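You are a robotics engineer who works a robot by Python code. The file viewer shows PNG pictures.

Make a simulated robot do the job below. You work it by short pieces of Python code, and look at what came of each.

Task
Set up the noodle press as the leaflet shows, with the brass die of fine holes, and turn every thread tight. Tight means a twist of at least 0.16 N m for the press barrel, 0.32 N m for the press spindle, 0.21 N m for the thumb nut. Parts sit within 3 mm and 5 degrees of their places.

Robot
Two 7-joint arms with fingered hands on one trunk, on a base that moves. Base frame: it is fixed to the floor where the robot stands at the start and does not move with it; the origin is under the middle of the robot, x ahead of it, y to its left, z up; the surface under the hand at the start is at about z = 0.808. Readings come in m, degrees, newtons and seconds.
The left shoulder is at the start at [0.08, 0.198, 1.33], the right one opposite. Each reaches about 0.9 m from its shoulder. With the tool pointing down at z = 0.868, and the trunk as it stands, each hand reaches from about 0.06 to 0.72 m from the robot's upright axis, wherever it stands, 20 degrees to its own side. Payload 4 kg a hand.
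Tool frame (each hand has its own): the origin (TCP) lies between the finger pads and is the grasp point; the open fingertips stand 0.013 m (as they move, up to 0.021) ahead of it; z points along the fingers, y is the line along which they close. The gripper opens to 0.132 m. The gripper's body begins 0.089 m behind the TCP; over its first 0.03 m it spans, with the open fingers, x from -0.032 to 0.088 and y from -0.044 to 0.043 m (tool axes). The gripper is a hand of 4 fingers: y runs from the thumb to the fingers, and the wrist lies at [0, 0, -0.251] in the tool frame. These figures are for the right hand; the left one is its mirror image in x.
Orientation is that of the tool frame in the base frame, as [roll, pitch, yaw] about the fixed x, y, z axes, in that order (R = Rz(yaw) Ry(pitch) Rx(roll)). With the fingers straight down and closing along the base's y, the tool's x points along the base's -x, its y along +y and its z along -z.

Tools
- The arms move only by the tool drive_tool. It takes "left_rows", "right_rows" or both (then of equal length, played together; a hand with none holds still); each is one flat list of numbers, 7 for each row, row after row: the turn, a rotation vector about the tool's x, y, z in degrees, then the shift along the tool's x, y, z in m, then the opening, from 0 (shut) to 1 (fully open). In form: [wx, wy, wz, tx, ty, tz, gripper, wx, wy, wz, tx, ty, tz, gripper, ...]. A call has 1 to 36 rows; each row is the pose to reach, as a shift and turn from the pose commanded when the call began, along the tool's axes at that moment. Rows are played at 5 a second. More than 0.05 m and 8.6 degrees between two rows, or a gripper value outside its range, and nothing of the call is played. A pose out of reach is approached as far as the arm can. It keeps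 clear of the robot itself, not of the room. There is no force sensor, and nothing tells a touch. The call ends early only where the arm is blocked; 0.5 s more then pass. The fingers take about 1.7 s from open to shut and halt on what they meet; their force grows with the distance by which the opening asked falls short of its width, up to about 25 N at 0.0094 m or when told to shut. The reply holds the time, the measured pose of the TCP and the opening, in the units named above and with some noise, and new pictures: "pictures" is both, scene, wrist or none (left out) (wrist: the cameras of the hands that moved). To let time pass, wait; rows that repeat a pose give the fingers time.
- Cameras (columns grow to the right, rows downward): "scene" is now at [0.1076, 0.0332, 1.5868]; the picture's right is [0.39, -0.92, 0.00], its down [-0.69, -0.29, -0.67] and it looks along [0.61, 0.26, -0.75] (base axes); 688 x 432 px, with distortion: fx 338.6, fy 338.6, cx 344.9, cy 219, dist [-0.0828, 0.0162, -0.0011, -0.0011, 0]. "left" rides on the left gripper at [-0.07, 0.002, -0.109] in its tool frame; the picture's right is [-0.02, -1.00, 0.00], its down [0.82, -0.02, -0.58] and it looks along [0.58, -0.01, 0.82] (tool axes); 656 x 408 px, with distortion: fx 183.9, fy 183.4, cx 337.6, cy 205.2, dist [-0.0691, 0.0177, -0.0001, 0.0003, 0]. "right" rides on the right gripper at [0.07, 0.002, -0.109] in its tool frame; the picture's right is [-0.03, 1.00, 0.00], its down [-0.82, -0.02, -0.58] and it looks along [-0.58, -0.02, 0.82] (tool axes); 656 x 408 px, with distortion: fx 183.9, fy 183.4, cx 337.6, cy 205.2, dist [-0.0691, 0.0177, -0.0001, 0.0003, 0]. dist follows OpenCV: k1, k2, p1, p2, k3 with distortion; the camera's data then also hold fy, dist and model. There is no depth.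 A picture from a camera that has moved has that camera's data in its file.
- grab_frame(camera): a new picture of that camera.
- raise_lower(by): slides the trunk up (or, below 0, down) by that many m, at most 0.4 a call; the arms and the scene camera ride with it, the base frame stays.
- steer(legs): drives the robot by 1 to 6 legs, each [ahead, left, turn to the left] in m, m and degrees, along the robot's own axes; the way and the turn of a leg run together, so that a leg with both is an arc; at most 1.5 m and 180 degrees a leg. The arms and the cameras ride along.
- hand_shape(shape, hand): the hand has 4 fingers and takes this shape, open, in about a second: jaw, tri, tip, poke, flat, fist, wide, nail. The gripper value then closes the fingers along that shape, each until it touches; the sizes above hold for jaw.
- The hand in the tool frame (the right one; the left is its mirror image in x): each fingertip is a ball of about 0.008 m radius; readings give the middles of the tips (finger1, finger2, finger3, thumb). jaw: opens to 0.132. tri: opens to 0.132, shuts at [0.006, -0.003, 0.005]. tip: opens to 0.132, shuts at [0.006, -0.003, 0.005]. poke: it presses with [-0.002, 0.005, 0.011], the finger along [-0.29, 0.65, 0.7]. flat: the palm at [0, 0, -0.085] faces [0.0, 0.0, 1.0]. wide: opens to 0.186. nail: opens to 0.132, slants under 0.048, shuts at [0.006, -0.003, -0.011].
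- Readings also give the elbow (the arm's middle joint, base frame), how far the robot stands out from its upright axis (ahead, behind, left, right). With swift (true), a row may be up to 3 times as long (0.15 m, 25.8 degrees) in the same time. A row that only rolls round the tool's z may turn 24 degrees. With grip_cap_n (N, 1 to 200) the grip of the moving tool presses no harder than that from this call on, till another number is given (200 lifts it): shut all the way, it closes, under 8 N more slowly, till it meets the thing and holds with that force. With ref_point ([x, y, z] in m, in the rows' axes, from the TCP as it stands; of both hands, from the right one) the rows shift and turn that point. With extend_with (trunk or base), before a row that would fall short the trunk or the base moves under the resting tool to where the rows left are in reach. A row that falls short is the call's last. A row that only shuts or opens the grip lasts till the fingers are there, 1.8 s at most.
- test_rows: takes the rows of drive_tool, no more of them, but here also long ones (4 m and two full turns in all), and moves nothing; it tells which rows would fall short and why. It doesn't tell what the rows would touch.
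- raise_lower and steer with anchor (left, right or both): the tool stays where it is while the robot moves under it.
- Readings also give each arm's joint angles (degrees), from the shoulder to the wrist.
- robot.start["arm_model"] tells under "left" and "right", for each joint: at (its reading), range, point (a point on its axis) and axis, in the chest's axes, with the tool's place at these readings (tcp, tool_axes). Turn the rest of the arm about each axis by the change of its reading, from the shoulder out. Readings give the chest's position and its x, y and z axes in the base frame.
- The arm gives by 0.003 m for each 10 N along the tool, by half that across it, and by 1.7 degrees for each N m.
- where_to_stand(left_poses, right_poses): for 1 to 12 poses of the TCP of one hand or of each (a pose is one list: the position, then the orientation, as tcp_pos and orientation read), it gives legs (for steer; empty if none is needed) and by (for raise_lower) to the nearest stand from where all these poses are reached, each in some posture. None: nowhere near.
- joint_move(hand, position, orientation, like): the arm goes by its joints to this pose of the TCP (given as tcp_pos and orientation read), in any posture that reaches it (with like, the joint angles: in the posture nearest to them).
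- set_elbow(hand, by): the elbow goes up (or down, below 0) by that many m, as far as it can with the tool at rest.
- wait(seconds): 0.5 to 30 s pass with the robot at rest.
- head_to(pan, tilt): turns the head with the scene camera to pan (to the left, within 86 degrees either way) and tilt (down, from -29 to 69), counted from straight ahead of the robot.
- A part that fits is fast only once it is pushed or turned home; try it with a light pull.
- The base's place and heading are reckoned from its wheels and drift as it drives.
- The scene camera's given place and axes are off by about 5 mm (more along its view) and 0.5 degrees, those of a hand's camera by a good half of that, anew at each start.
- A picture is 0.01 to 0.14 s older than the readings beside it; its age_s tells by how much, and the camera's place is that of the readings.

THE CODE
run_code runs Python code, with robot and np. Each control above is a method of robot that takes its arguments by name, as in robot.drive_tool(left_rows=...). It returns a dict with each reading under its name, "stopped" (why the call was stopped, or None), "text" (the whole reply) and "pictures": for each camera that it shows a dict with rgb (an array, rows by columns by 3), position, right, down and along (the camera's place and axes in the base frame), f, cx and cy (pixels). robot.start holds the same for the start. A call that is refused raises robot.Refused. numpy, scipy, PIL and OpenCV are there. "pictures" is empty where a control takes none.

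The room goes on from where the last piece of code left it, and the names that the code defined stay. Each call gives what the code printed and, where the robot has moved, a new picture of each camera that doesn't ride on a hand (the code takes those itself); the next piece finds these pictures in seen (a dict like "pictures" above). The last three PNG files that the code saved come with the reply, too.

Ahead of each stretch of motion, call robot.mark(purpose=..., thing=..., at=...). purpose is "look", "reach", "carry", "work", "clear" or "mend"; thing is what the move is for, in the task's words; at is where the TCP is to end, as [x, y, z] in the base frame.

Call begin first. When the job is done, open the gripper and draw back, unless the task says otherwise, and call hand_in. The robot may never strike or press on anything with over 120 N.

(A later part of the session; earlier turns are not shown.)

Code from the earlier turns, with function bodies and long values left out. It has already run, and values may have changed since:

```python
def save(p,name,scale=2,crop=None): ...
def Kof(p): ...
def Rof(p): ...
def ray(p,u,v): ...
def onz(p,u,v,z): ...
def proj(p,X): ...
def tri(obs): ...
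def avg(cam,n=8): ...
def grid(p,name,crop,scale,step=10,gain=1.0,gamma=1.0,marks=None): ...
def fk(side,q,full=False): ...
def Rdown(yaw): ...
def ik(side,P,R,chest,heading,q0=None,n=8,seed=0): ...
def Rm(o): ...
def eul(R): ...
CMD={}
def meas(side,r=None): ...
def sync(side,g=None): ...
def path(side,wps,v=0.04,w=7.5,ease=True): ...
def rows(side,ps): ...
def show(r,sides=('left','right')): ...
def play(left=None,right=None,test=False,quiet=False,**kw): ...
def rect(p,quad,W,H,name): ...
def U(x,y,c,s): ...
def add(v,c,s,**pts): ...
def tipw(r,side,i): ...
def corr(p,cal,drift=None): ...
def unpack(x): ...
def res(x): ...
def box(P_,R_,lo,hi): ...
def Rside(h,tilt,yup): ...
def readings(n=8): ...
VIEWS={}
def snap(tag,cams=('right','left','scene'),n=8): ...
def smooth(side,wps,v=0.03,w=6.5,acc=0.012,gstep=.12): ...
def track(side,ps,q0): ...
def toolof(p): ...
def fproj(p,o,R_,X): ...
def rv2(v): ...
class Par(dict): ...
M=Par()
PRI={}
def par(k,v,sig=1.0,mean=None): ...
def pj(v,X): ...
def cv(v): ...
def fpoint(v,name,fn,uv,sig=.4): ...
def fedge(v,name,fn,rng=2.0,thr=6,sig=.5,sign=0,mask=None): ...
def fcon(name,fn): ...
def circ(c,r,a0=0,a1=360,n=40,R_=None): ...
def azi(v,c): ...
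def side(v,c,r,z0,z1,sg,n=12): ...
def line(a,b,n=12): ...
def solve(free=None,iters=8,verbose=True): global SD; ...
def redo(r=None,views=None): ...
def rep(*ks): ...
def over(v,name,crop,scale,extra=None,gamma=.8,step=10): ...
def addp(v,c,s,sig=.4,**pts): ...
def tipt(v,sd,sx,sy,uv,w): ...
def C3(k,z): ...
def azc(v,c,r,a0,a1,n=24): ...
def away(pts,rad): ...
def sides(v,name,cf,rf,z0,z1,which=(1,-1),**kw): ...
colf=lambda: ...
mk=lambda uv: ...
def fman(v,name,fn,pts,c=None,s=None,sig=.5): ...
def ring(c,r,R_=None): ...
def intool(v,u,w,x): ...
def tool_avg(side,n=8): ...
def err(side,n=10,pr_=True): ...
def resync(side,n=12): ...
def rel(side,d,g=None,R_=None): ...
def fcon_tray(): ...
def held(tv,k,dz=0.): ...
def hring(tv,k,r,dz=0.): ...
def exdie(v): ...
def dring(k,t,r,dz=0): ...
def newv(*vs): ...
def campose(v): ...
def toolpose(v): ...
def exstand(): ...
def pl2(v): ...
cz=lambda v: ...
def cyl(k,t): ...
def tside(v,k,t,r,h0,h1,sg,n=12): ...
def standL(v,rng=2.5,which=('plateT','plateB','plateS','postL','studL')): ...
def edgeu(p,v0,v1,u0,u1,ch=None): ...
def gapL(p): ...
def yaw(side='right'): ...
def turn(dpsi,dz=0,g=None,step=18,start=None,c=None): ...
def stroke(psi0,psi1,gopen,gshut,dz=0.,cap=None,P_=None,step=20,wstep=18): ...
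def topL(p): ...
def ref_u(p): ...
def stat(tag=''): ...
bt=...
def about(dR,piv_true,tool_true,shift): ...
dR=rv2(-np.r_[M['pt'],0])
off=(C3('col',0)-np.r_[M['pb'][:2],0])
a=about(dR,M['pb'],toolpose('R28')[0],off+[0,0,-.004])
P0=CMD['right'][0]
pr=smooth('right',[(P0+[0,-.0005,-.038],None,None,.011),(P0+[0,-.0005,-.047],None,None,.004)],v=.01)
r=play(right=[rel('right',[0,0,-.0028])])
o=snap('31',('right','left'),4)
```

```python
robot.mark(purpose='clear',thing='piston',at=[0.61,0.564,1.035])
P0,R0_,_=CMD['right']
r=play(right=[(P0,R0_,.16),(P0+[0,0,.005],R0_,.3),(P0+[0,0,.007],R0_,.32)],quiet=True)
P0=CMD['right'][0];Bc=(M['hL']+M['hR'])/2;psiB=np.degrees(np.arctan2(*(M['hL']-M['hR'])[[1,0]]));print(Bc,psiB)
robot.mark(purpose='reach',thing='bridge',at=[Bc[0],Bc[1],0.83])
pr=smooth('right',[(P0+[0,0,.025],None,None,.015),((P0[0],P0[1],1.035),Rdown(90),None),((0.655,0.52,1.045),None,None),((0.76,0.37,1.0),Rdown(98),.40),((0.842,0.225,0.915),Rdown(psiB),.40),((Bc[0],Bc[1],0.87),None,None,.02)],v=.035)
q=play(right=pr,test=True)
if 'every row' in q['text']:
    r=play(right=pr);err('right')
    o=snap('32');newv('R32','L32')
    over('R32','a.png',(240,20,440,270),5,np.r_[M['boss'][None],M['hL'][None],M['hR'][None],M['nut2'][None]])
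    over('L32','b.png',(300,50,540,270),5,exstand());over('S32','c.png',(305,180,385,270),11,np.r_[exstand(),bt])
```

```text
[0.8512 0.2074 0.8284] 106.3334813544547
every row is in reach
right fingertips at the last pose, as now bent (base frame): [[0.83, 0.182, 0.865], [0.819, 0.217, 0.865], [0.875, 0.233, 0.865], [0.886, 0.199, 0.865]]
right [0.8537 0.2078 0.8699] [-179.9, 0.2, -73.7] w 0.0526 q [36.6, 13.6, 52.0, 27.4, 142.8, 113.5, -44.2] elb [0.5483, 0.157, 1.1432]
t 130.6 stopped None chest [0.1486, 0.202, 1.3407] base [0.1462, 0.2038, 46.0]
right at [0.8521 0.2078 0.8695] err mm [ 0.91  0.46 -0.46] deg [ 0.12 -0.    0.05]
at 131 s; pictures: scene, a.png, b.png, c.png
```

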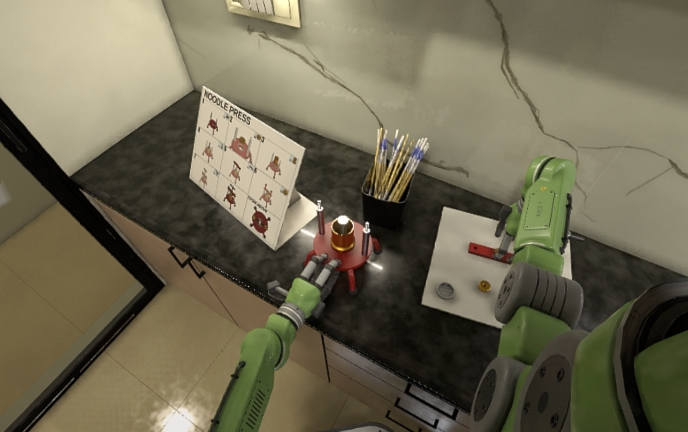

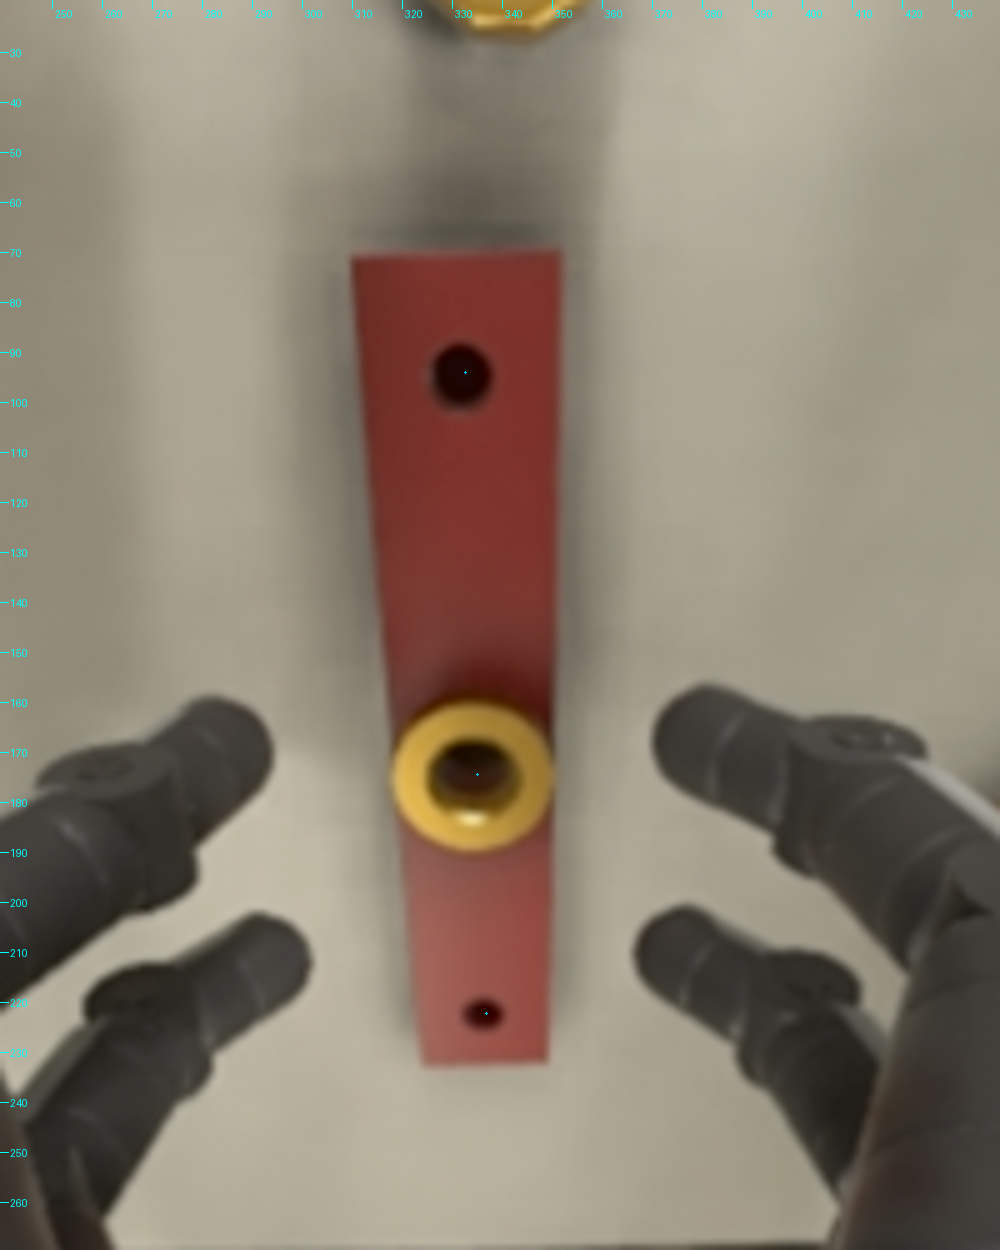

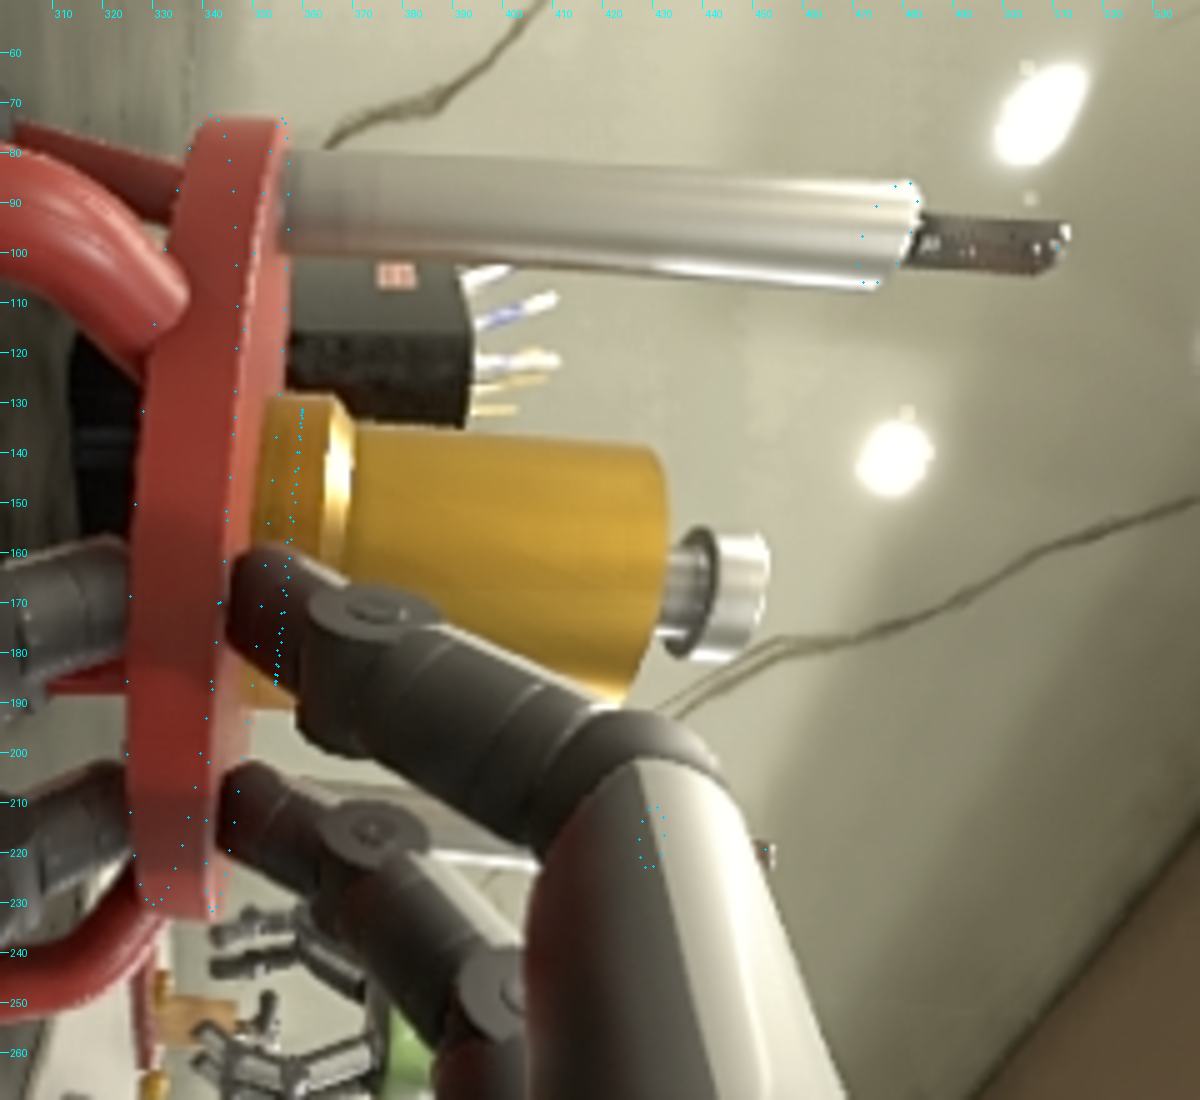

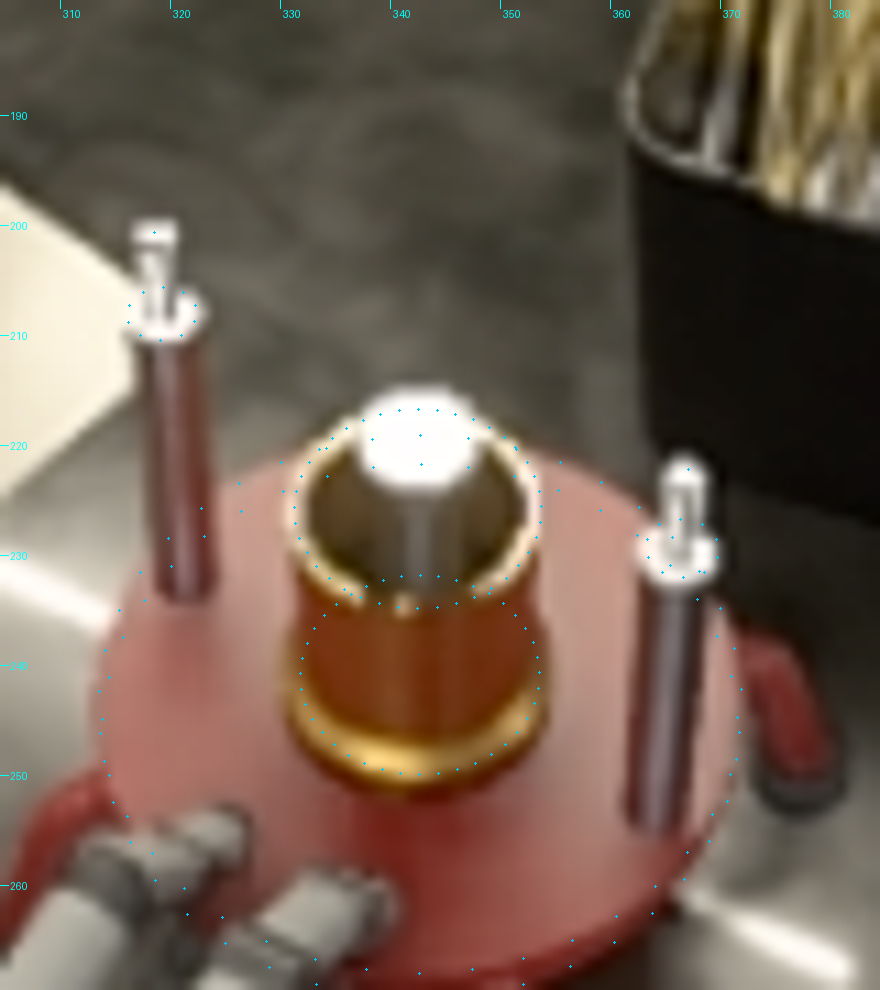

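```python
P0=CMD['right'][0]
pr=smooth('right',[(P0+[0,0,-.032],None,None,.014),(P0+[0,0,-.0388],None,None,.004)])
pr+=[(pr[-1][0],pr[-1][1],0.)]
r=play(right=pr,grip_cap_n=14);print(r['right_fingertips']);err('right')
o=snap('33',('right',),4);newv('R33')
grid(o['right'],'a.png',(240,20,440,290),4.5,gamma=.8)
```

```text
right [0.852  0.2066 0.8316] [-179.9, 0.2, -73.7] w 0.0281 q [36.6, 15.7, 45.0, 27.5, 146.3, 106.6, -40.6] elb [0.5527, 0.1562, 1.1304]
t 133.5 stopped None chest [0.1485, 0.202, 1.3406] base [0.1462, 0.2038, 46.0]
[[0.0184, 0.0211, 0.0054], [-0.0179, 0.0207, 0.0047], [-0.0185, -0.0224, 0.0045], [0.0185, -0.0224, 0.0055]]
right at [0.8515 0.2065 0.8318] err mm [ 0.33 -0.85  0.55] deg [ 0.04  0.02 -0.07]
at 133 s; pictures: scene, a.png
```

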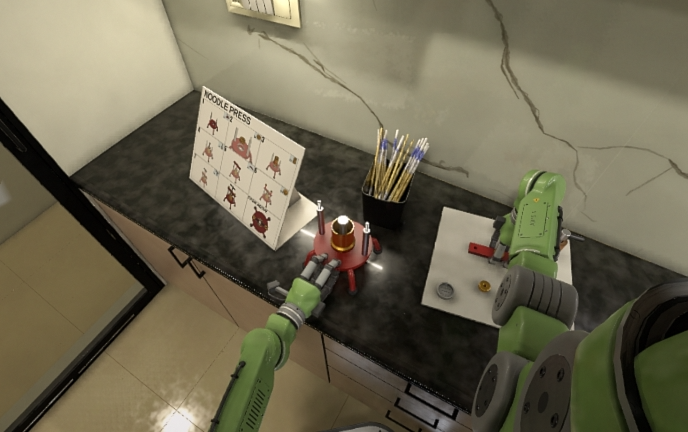

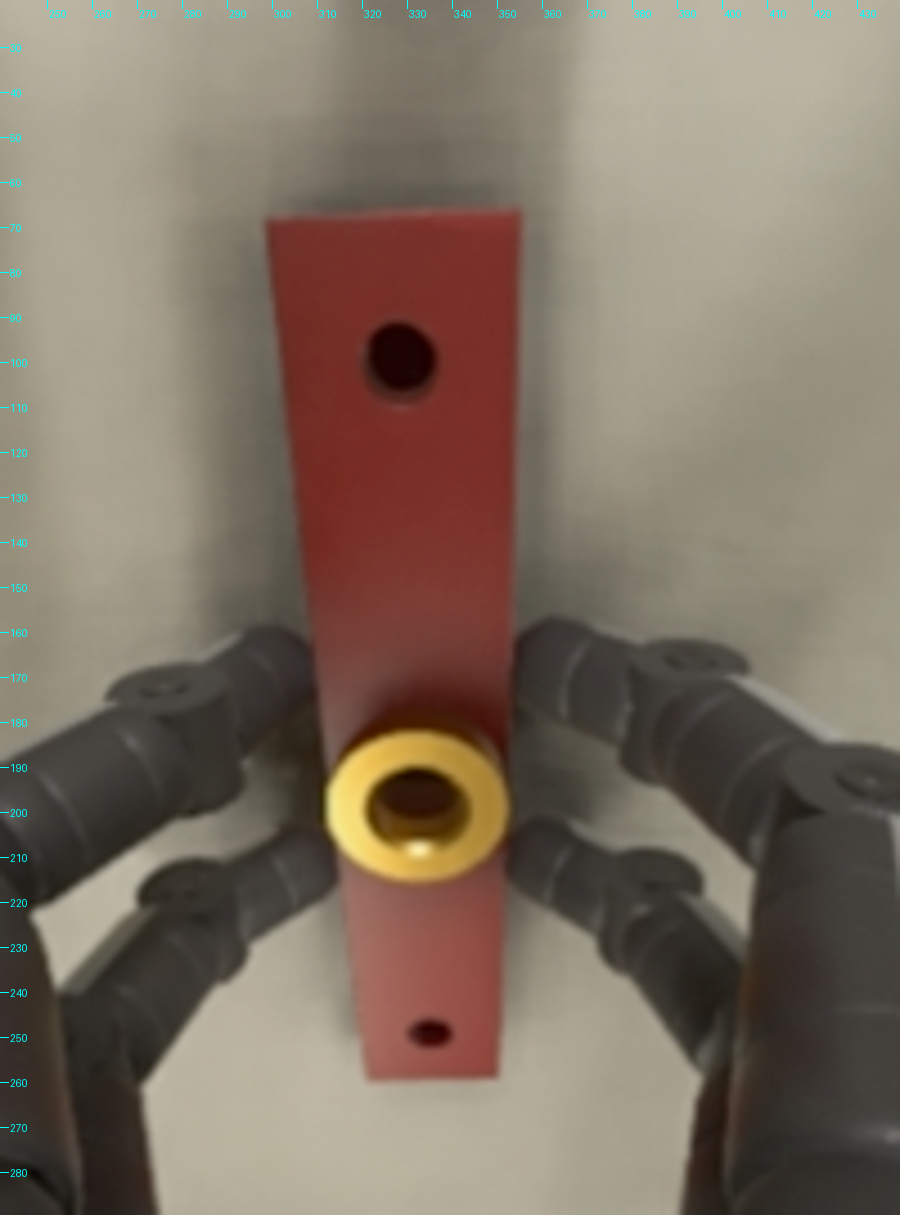

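```python
P0=CMD['right'][0];c=M['col'].copy();psiS=np.degrees(np.arctan2(*(M['shL']-M['shR'])[[1,0]]));print(psiS)
robot.mark(purpose='carry',thing='bridge',at=[c[0],c[1],0.997])
pr=smooth('right',[(P0+[0,0,.03],None,None,.012),((0.81,0.26,0.97),Rdown(104),None),((0.735,0.40,1.045),Rdown(100),None),((0.635,0.53,1.052),Rdown(psiS),None),((c[0],c[1],1.045),None,None,.015),((c[0],c[1],1.033),None,None,.01)],v=.032)
q=play(right=pr,test=True)
if 'every row' in q['text']:
    r=play(right=pr);print(r['right_fingertips']);err('right')
    o=snap('34');newv('R34','L34')
    over('R34','a.png',(270,50,400,280),6,exstand());over('L34','b.png',(420,50,600,270),6,exstand());over('S34','c.png',(300,170,390,260),11,exstand())
```

```text
96.26731498116736
every row is in reach
right fingertips at the last pose, as now bent (base frame): [[0.59, 0.525, 1.026], [0.587, 0.561, 1.026], [0.629, 0.566, 1.026], [0.633, 0.529, 1.027]]
right [0.6095 0.546  1.0319] [179.9, -0.2, -83.5] w 0.0262 q [-12.1, 11.6, 72.6, 29.0, 118.3, 149.7, -9.9] elb [0.4522, 0.2947, 1.1967]
t 138.2 stopped None chest [0.1494, 0.2033, 1.3429] base [0.1462, 0.2038, 46.0]
[[0.0185, 0.0211, 0.0049], [-0.0184, 0.0201, 0.004], [-0.0181, -0.02, 0.0052], [0.0188, -0.02, 0.0051]]
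right at [0.6073 0.546  1.031 ] err mm [-1.73  1.   -1.98] deg [-0.41  0.17  0.27]
at 138 s; pictures: scene, a.png, b.png, c.png
```

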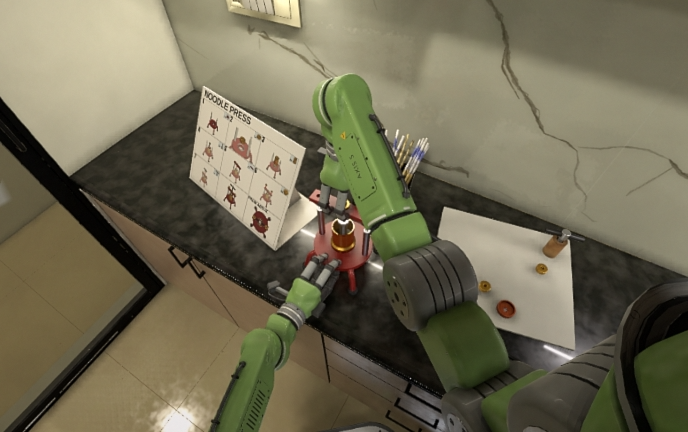

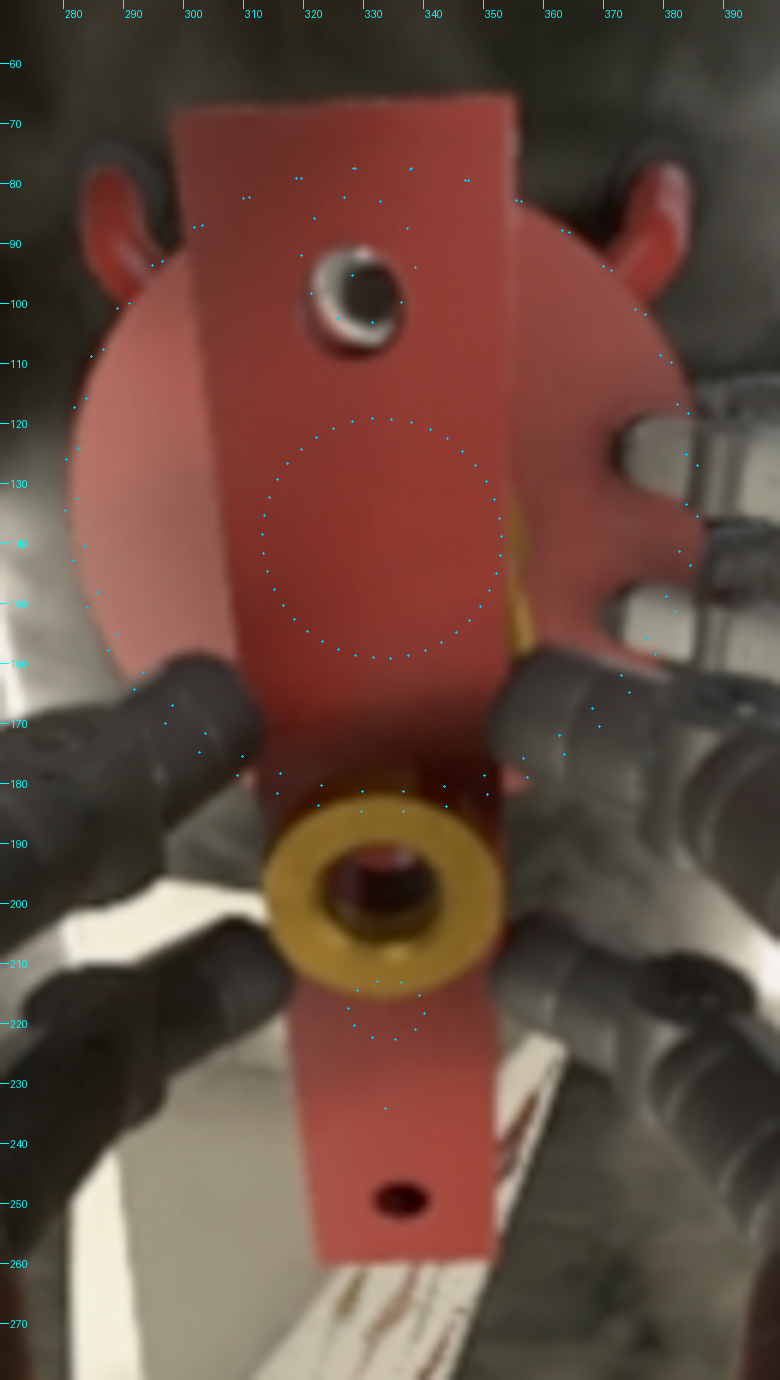

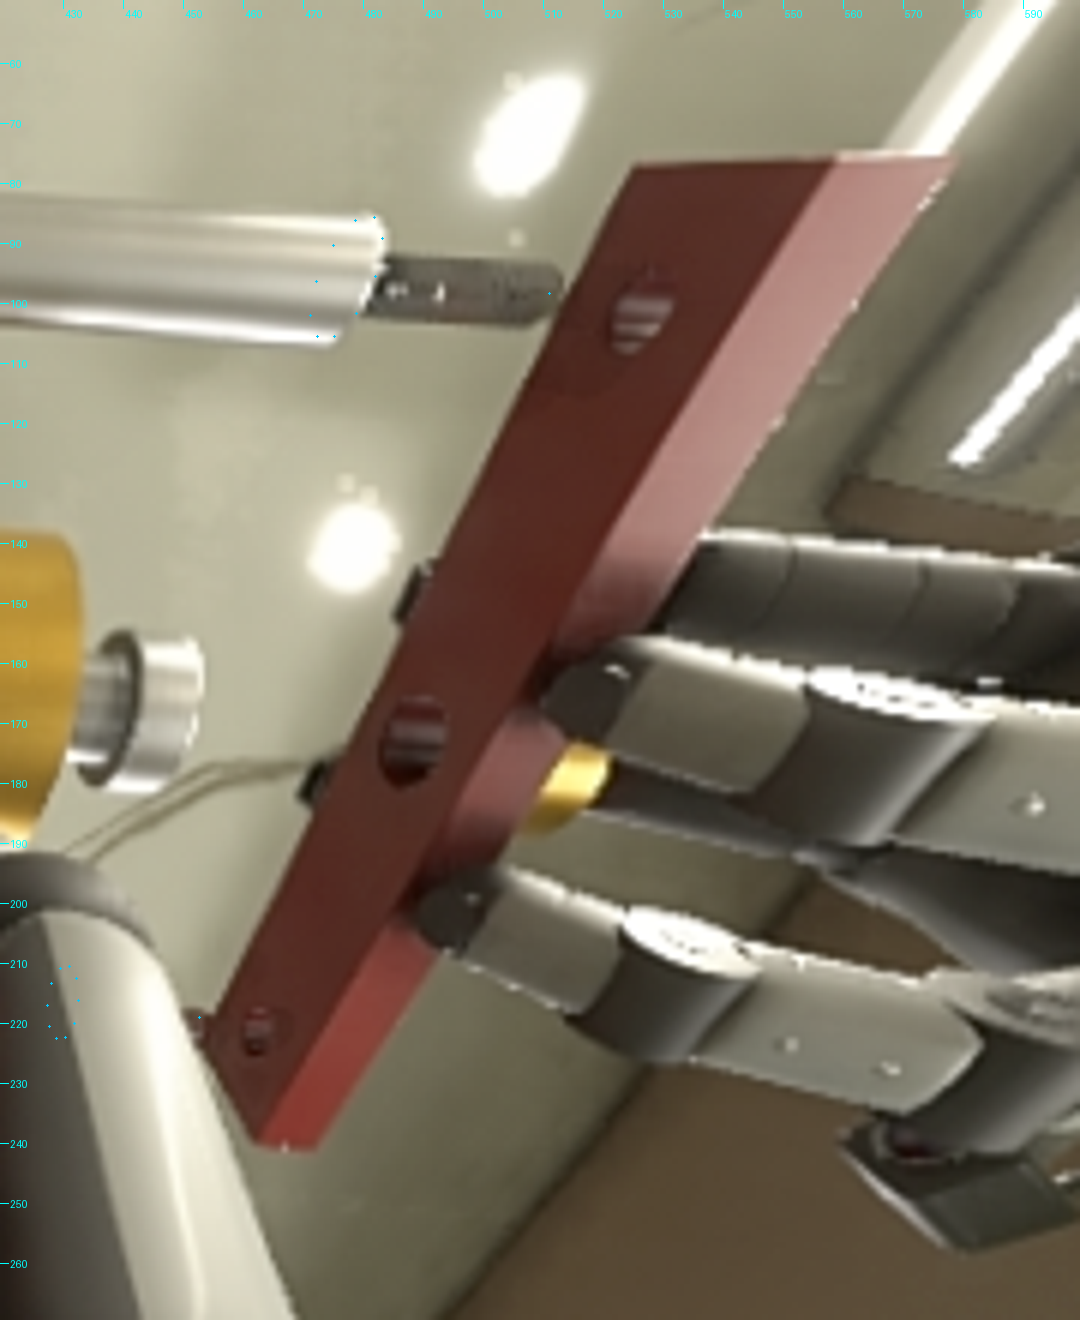

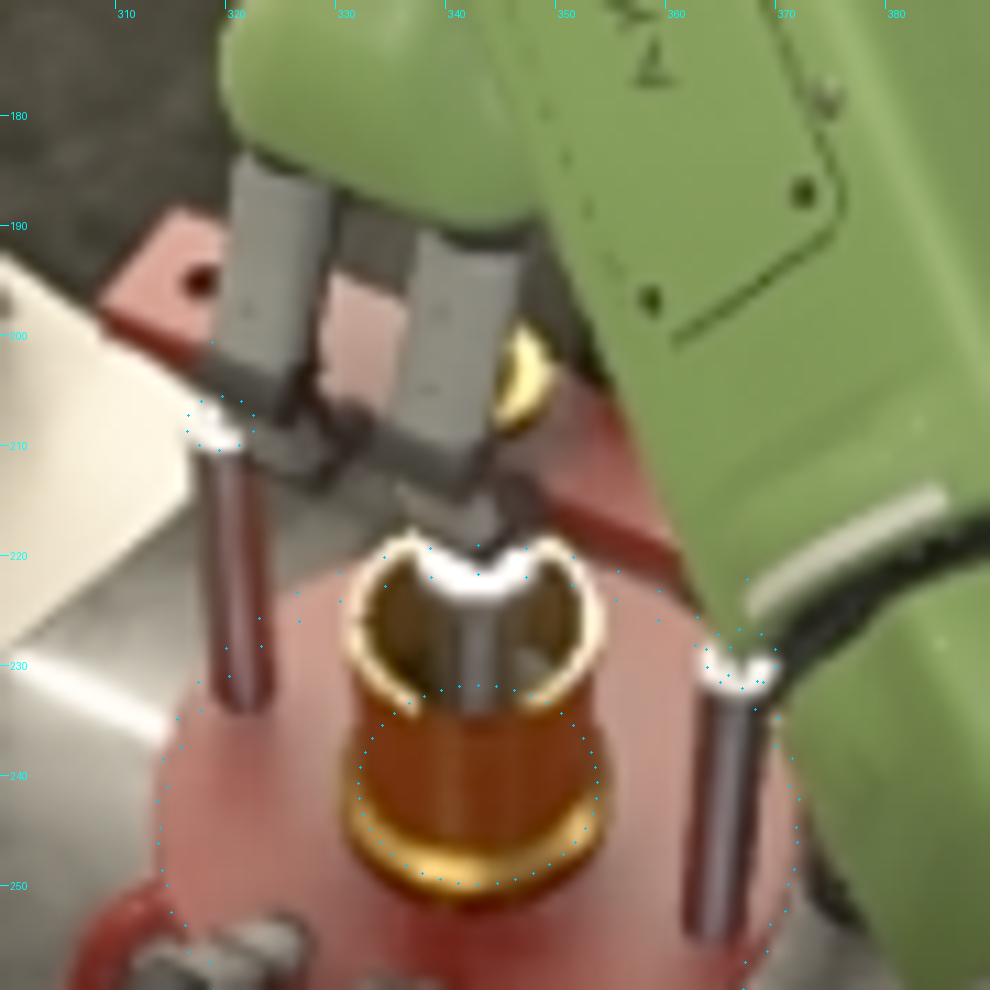

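```python
par('br',[0.607,0.546,1.0285],.01);par('brr',[0,0,np.radians(psiS)],.1);par('bd',[.076,.0148,.0114,.0619,.0044,.0132,.0075],[.003,.002,.001,.0002,.001,.001,.002])
def Rbr(k='brr'): return rv2(np.r_[M[k][:2],0])@rv2([0,0,M[k][2]])
def B_(x,y,z,k='br'): return M[k]+Rbr(k+'r')@np.array([x,y,z])   # x toward left post, y toward robot(-x world), z up; origin top face centre
for v in ('R34','L34'): PRI['pv'+v]=(np.zeros(6),np.array([.002]*3+[.0015]*3))
c34=((270,50),6);l34=((420,50),6)
d=lambda i:M['bd'][i]
def fp(v,name,fn,xy,cs,sig=.5): fpoint(v,name,fn,U(*xy,*cs),sig)
fp('R34','c1',lambda:B_(-d(0),-d(1),0),(171,109),c34,.8);fp('R34','c2',lambda:B_(-d(0),d(1),0),(516,93),c34,.8);fp('R34','c3',lambda:B_(d(0),-d(1),0),(320,1265),c34,.8);fp('R34','c4',lambda:B_(d(0),d(1),0),(496,1262),c34,.8)
fman('R34','hR',lambda:ring(B_(-d(3),0,0),d(4),Rbr()),[(355,246),(304,300),(355,358),(406,302)],*c34)
fp('R34','hL',lambda:B_(d(3),0,0),(401,1200),c34,.3)
fman('R34','boss',lambda:ring(B_(0,0,d(6)),d(5),Rbr()),[(263,895),(383,797),(503,895),(383,998),(300,825),(468,825),(300,968),(468,968)],*c34)
fp('R34','tipR',lambda:M['tipR'],(370,292),c34,.3)
fedge('R34','plateT',lambda:circ(C3('col',M['plate'][0]),M['plate'][2],n=120),3,8,mask=lambda uv:(uv[:,1]<158)&~((uv[:,0]>378)&(uv[:,1]>108))&~((uv[:,0]>297)&(uv[:,0]<359))&away([(292,96),(373,96)],8)(uv))
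fp('L34','c1',lambda:B_(d(0),-d(1),-d(2)),(636,166),l34,.8);fp('L34','c2',lambda:B_(d(0),d(1),-d(2)),(835,163),l34,.8);fp('L34','c3',lambda:B_(d(0),d(1),0),(958,157),l34,.8)
fp('L34','c4',lambda:B_(-d(0),d(1),-d(2)),(256,1145),l34,.8);fp('L34','c5',lambda:B_(-d(0),d(1),0),(316,1149),l34,.8)
fp('L34','hC',lambda:B_(0,0,-d(2)),(414,742),l34,.7);fp('L34','hL',lambda:B_(d(3),0,-d(2)),(643,312),l34,.8);fp('L34','hR',lambda:B_(-d(3),0,-d(2)),(261,1032),l34,.7)
standL('L34');sides('L34','barS',colf,lambda:M['rbar'][0],.905,.948,which=(-1,),rng=2.5)
fedge('L34','barT',lambda:azc('L34',C3('col',M['zbar'][0]),M['rbar'][0],-70,70),2.5,4,mask=lambda uv:(uv[:,1]<156)|(uv[:,1]>180))
fp('S34','hL',lambda:B_(d(3),0,0),(199,281),((300,170),11),.4)
sides('S34','postL',lambda:M['shL'],lambda:M['rpost'][0],.89,.97,rng=1.2,sig=.5);sides('S34','postR',lambda:M['shR'],lambda:M['rpost'][0],.89,.965,rng=1.2,sig=.5)
fedge('S34','plateT',lambda:circ(C3('col',M['plate'][0]),M['plate'][2],n=60),1.2,8,mask=lambda uv:(uv[:,0]<317)&(uv[:,1]<248)|((uv[:,1]>255)&(uv[:,0]>340)&(uv[:,0]<362)))
loc=['br','brr','bd','pvR34','pvL34','pvS34']
solve(free=loc,verbose=False)
def bedges(vr,vl,k='br'):
    if vr:
        for nm,sy in (('eA',-1),('eB',1)): fedge(vr,nm,(lambda sy=sy:line(B_(-d(0)+.003,sy*d(1),0,k),B_(d(0)-.003,sy*d(1),0,k),50)),2,5,mask=lambda uv:(uv[:,1]<86)|((uv[:,1]>105)&(uv[:,1]<128))|(uv[:,1]>225))
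        fedge(vr,'eC',lambda:line(B_(-d(0),-.012,0,k),B_(-d(0),.012,0,k)),2,5);fedge(vr,'eD',lambda:line(B_(d(0),-.012,0,k),B_(d(0),.012,0,k)),2,5)
    if vl:
        fedge(vl,'eA',lambda:line(B_(d(0)-.003,-d(1),-d(2),k),B_(-.05,-d(1),-d(2),k),40),2.5,5,mask=lambda uv:((uv[:,1]<92)|(uv[:,1]>107))&((uv[:,1]<140)|(uv[:,1]>156))&((uv[:,1]<172)|(uv[:,1]>187)))
        fedge(vl,'eB',lambda:line(B_(d(0)-.003,d(1),-d(2),k),B_(-d(0)+.003,d(1),-d(2),k),40),2.5,4,mask=lambda uv:(uv[:,1]<145)|(uv[:,1]>208))
        fedge(vl,'eC',lambda:line(B_(d(0)-.003,d(1),0,k),B_(-d(0)+.003,d(1),0,k),40),2.5,4,mask=lambda uv:(uv[:,1]<135)|(uv[:,1]>213))
        fedge(vl,'eD',lambda:line(B_(d(0),-.012,-d(2),k),B_(d(0),.006,-d(2),k)),2.5,5)
bedges('R34','L34');solve(free=loc,verbose=False);redo(1.3,('R34','L34','S34'));solve(free=loc);rep(*loc)
def brep(k='br'):
    print('L',(B_(d(3),0,-d(2),k)-M['tipL'])*1000,'R',(B_(-d(3),0,-d(2),k)-M['tipR'])*1000,'rot',np.degrees(M[k+'r'])-[0,0,psiS])
brep();print(toolpose('R34')[0])
over('R34','a.png',(270,50,400,280),6);over('L34','b.png',(420,50,600,270),6)
```

```text
bad: []
br [0.6088 0.5448 1.0302] +- [0.21 0.12 0.3 ]
brr [-0.0143  0.0104  1.698 ] +- [2.75 7.02 2.05]
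bd [0.0776 0.0148 0.0113 0.0619 0.0047 0.0141 0.0077] +- [0.11 0.09 0.18 0.14 0.13 0.14 0.41]
pvR34 [-0.0014  0.0022 -0.0004 -0.0019 -0.0009 -0.0014] +- [1.64 1.46 1.87 0.32 0.36 0.38]
pvL34 [-0.0003  0.0018  0.0007  0.0001 -0.0019  0.002 ] +- [1.84 1.42 1.11 0.23 0.36 0.2 ]
pvS34 [ 0.0001  0.0001 -0.0003  0.0004 -0.0001 -0.0002] +- [0.81 0.77 0.99 0.64 0.69 0.93]
L [-1.4843 -0.9012  9.5189] R [ 0.7498 -0.5422 11.1326] rot [-0.8194  0.5973  1.0194]
[0.609  0.5447 1.0317]
at 138 s; pictures: a.png, b.png
```

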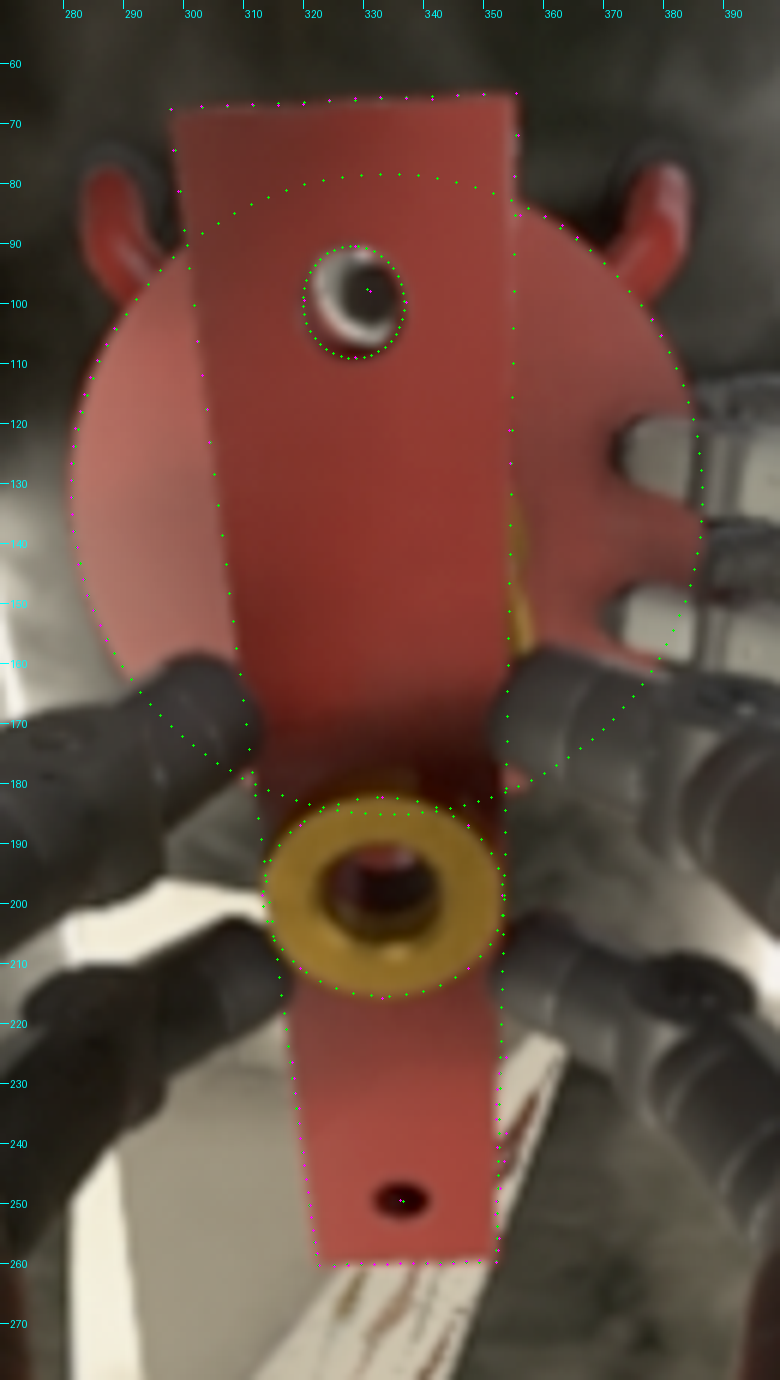

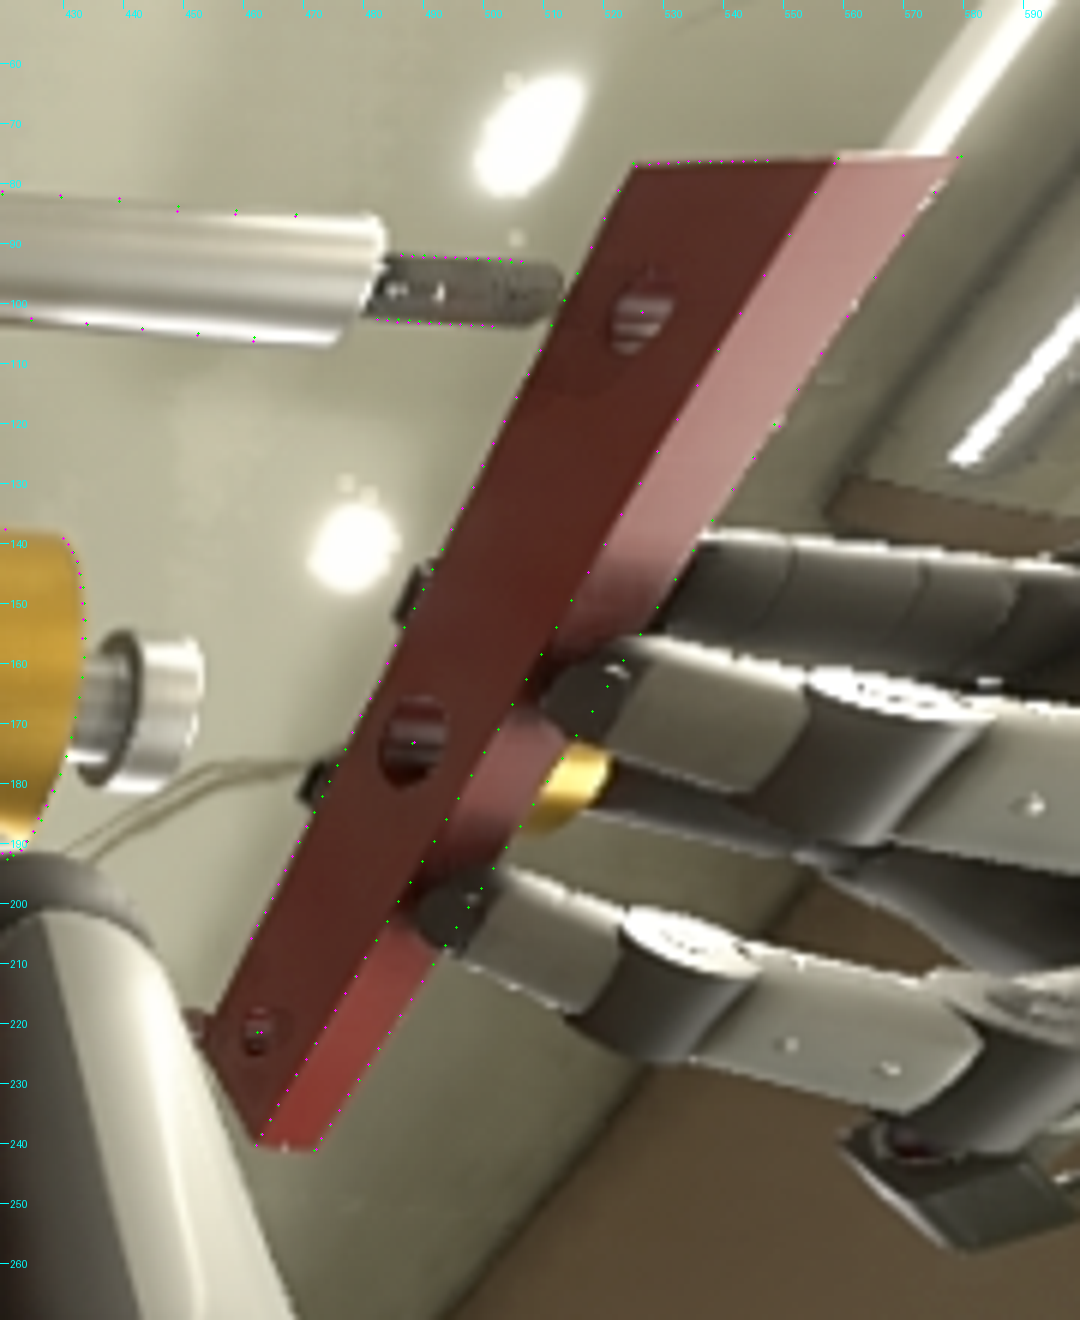

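```python
dR=rv2([0,0,np.radians(psiS)])@Rbr().T
piv=B_(0,0,-d(2));off=np.r_[((M['tipL']+M['tipR'])/2-piv)[:2],0]
a=about(dR,piv,toolpose('R34')[0],off+[0,0,-.003])
pr=smooth('right',[a+(.003,),(a[0]+[0,0,-.013],None,None,.004)],v=.004)
r=play(right=pr);print(r['right_fingertips']);err('right')
o=snap('35',('right','left'),4);newv('R35','L35')
grid(o['right'],'a.png',(270,50,400,280),5,gamma=.8);grid(o['left'],'b.png',(420,50,600,270),5,gamma=.8)
```

```text
right [0.6096 0.5471 1.0158] [-179.3, 0.5, -84.7] w 0.0269 q [-12.2, 9.6, 70.2, 32.9, 121.1, 146.0, -5.6] elb [0.4485, 0.2931, 1.1846]
t 139.7 stopped None chest [0.1493, 0.2033, 1.3433] base [0.1462, 0.2038, 46.0]
[[0.0185, 0.0211, 0.0049], [-0.0168, 0.0212, 0.004], [-0.0181, -0.02, 0.0052], [0.0188, -0.02, 0.0051]]
right at [0.6083 0.5458 1.0137] err mm [-0.98  0.27 -3.35] deg [-0.33  0.03  0.09]
at 140 s; pictures: scene, a.png, b.png
```

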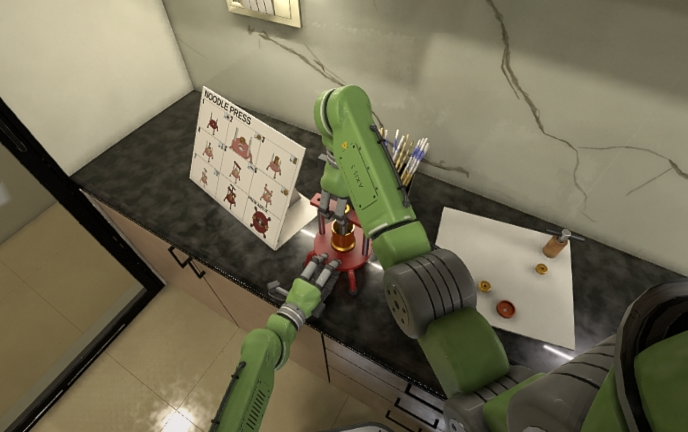

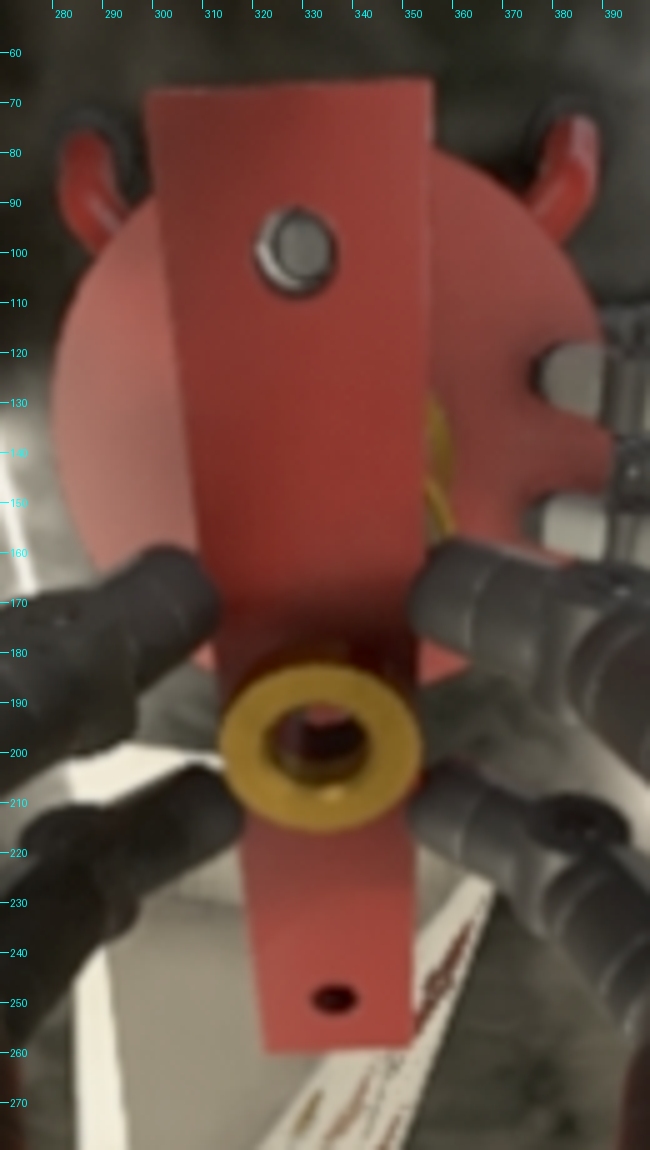

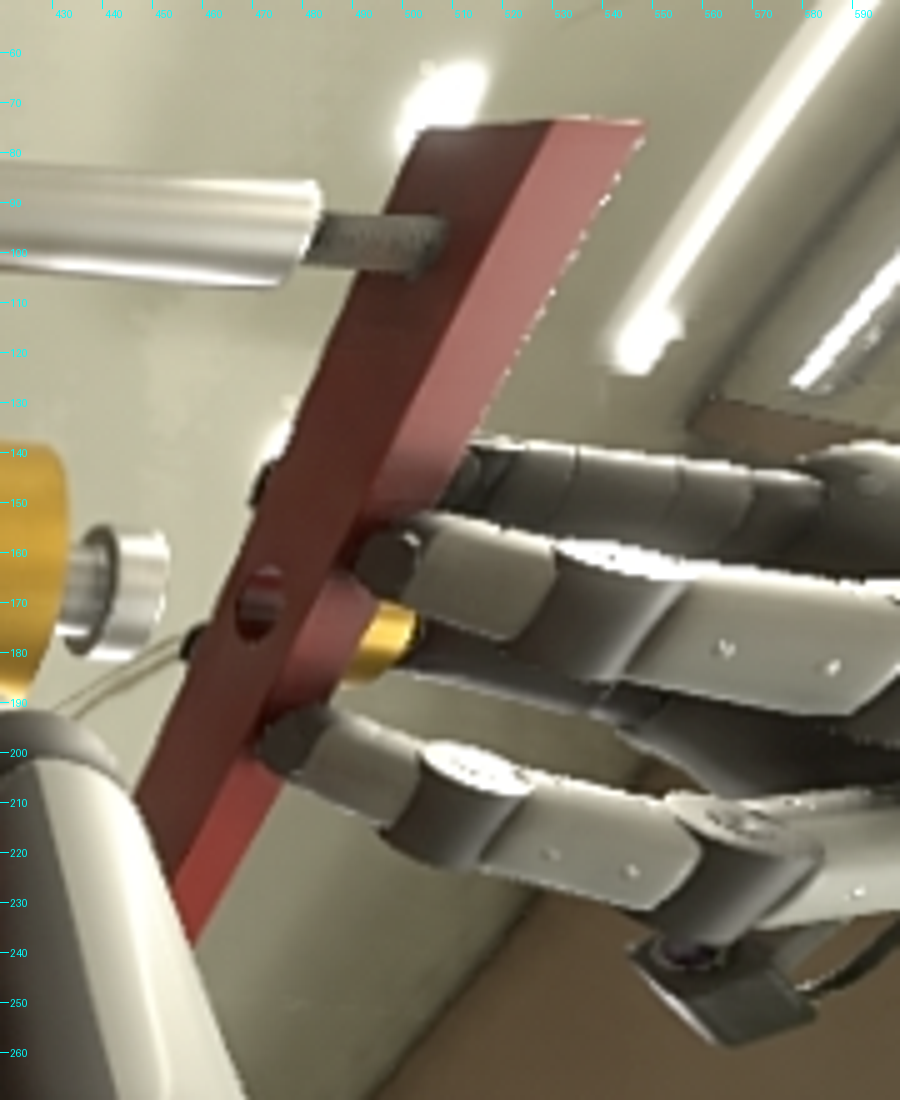

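```python
P0=CMD['right'][0]
pr=smooth('right',[(P0+[-.0003,0,-.016],None,None,.007),(P0+[-.0003,0,-.0225],None,None,.003)])
r=play(right=pr);print(r['right_fingertips']);err('right')
o=snap('36',('right','left'),4);newv('R36','L36')
grid(o['right'],'a.png',(270,50,400,280),5,gamma=.8);grid(o['left'],'b.png',(400,50,580,270),5,gamma=.8)
```

```text
right [0.6108 0.546  0.9951] [-179.2, 0.5, -84.8] w 0.027 q [-12.1, 8.8, 66.7, 35.9, 123.5, 142.9, -3.3] elb [0.4491, 0.2853, 1.1703]
t 141.2 stopped None chest [0.1491, 0.2032, 1.3434] base [0.1462, 0.2038, 46.0]
[[0.0185, 0.0211, 0.0049], [-0.0168, 0.0212, 0.004], [-0.0181, -0.02, 0.0052], [0.0189, -0.0208, 0.0037]]
right at [0.6094 0.5452 0.9944] err mm [ 0.41 -0.34 -0.09] deg [-0.28 -0.04  0.12]
at 141 s; pictures: scene, a.png, b.png
```

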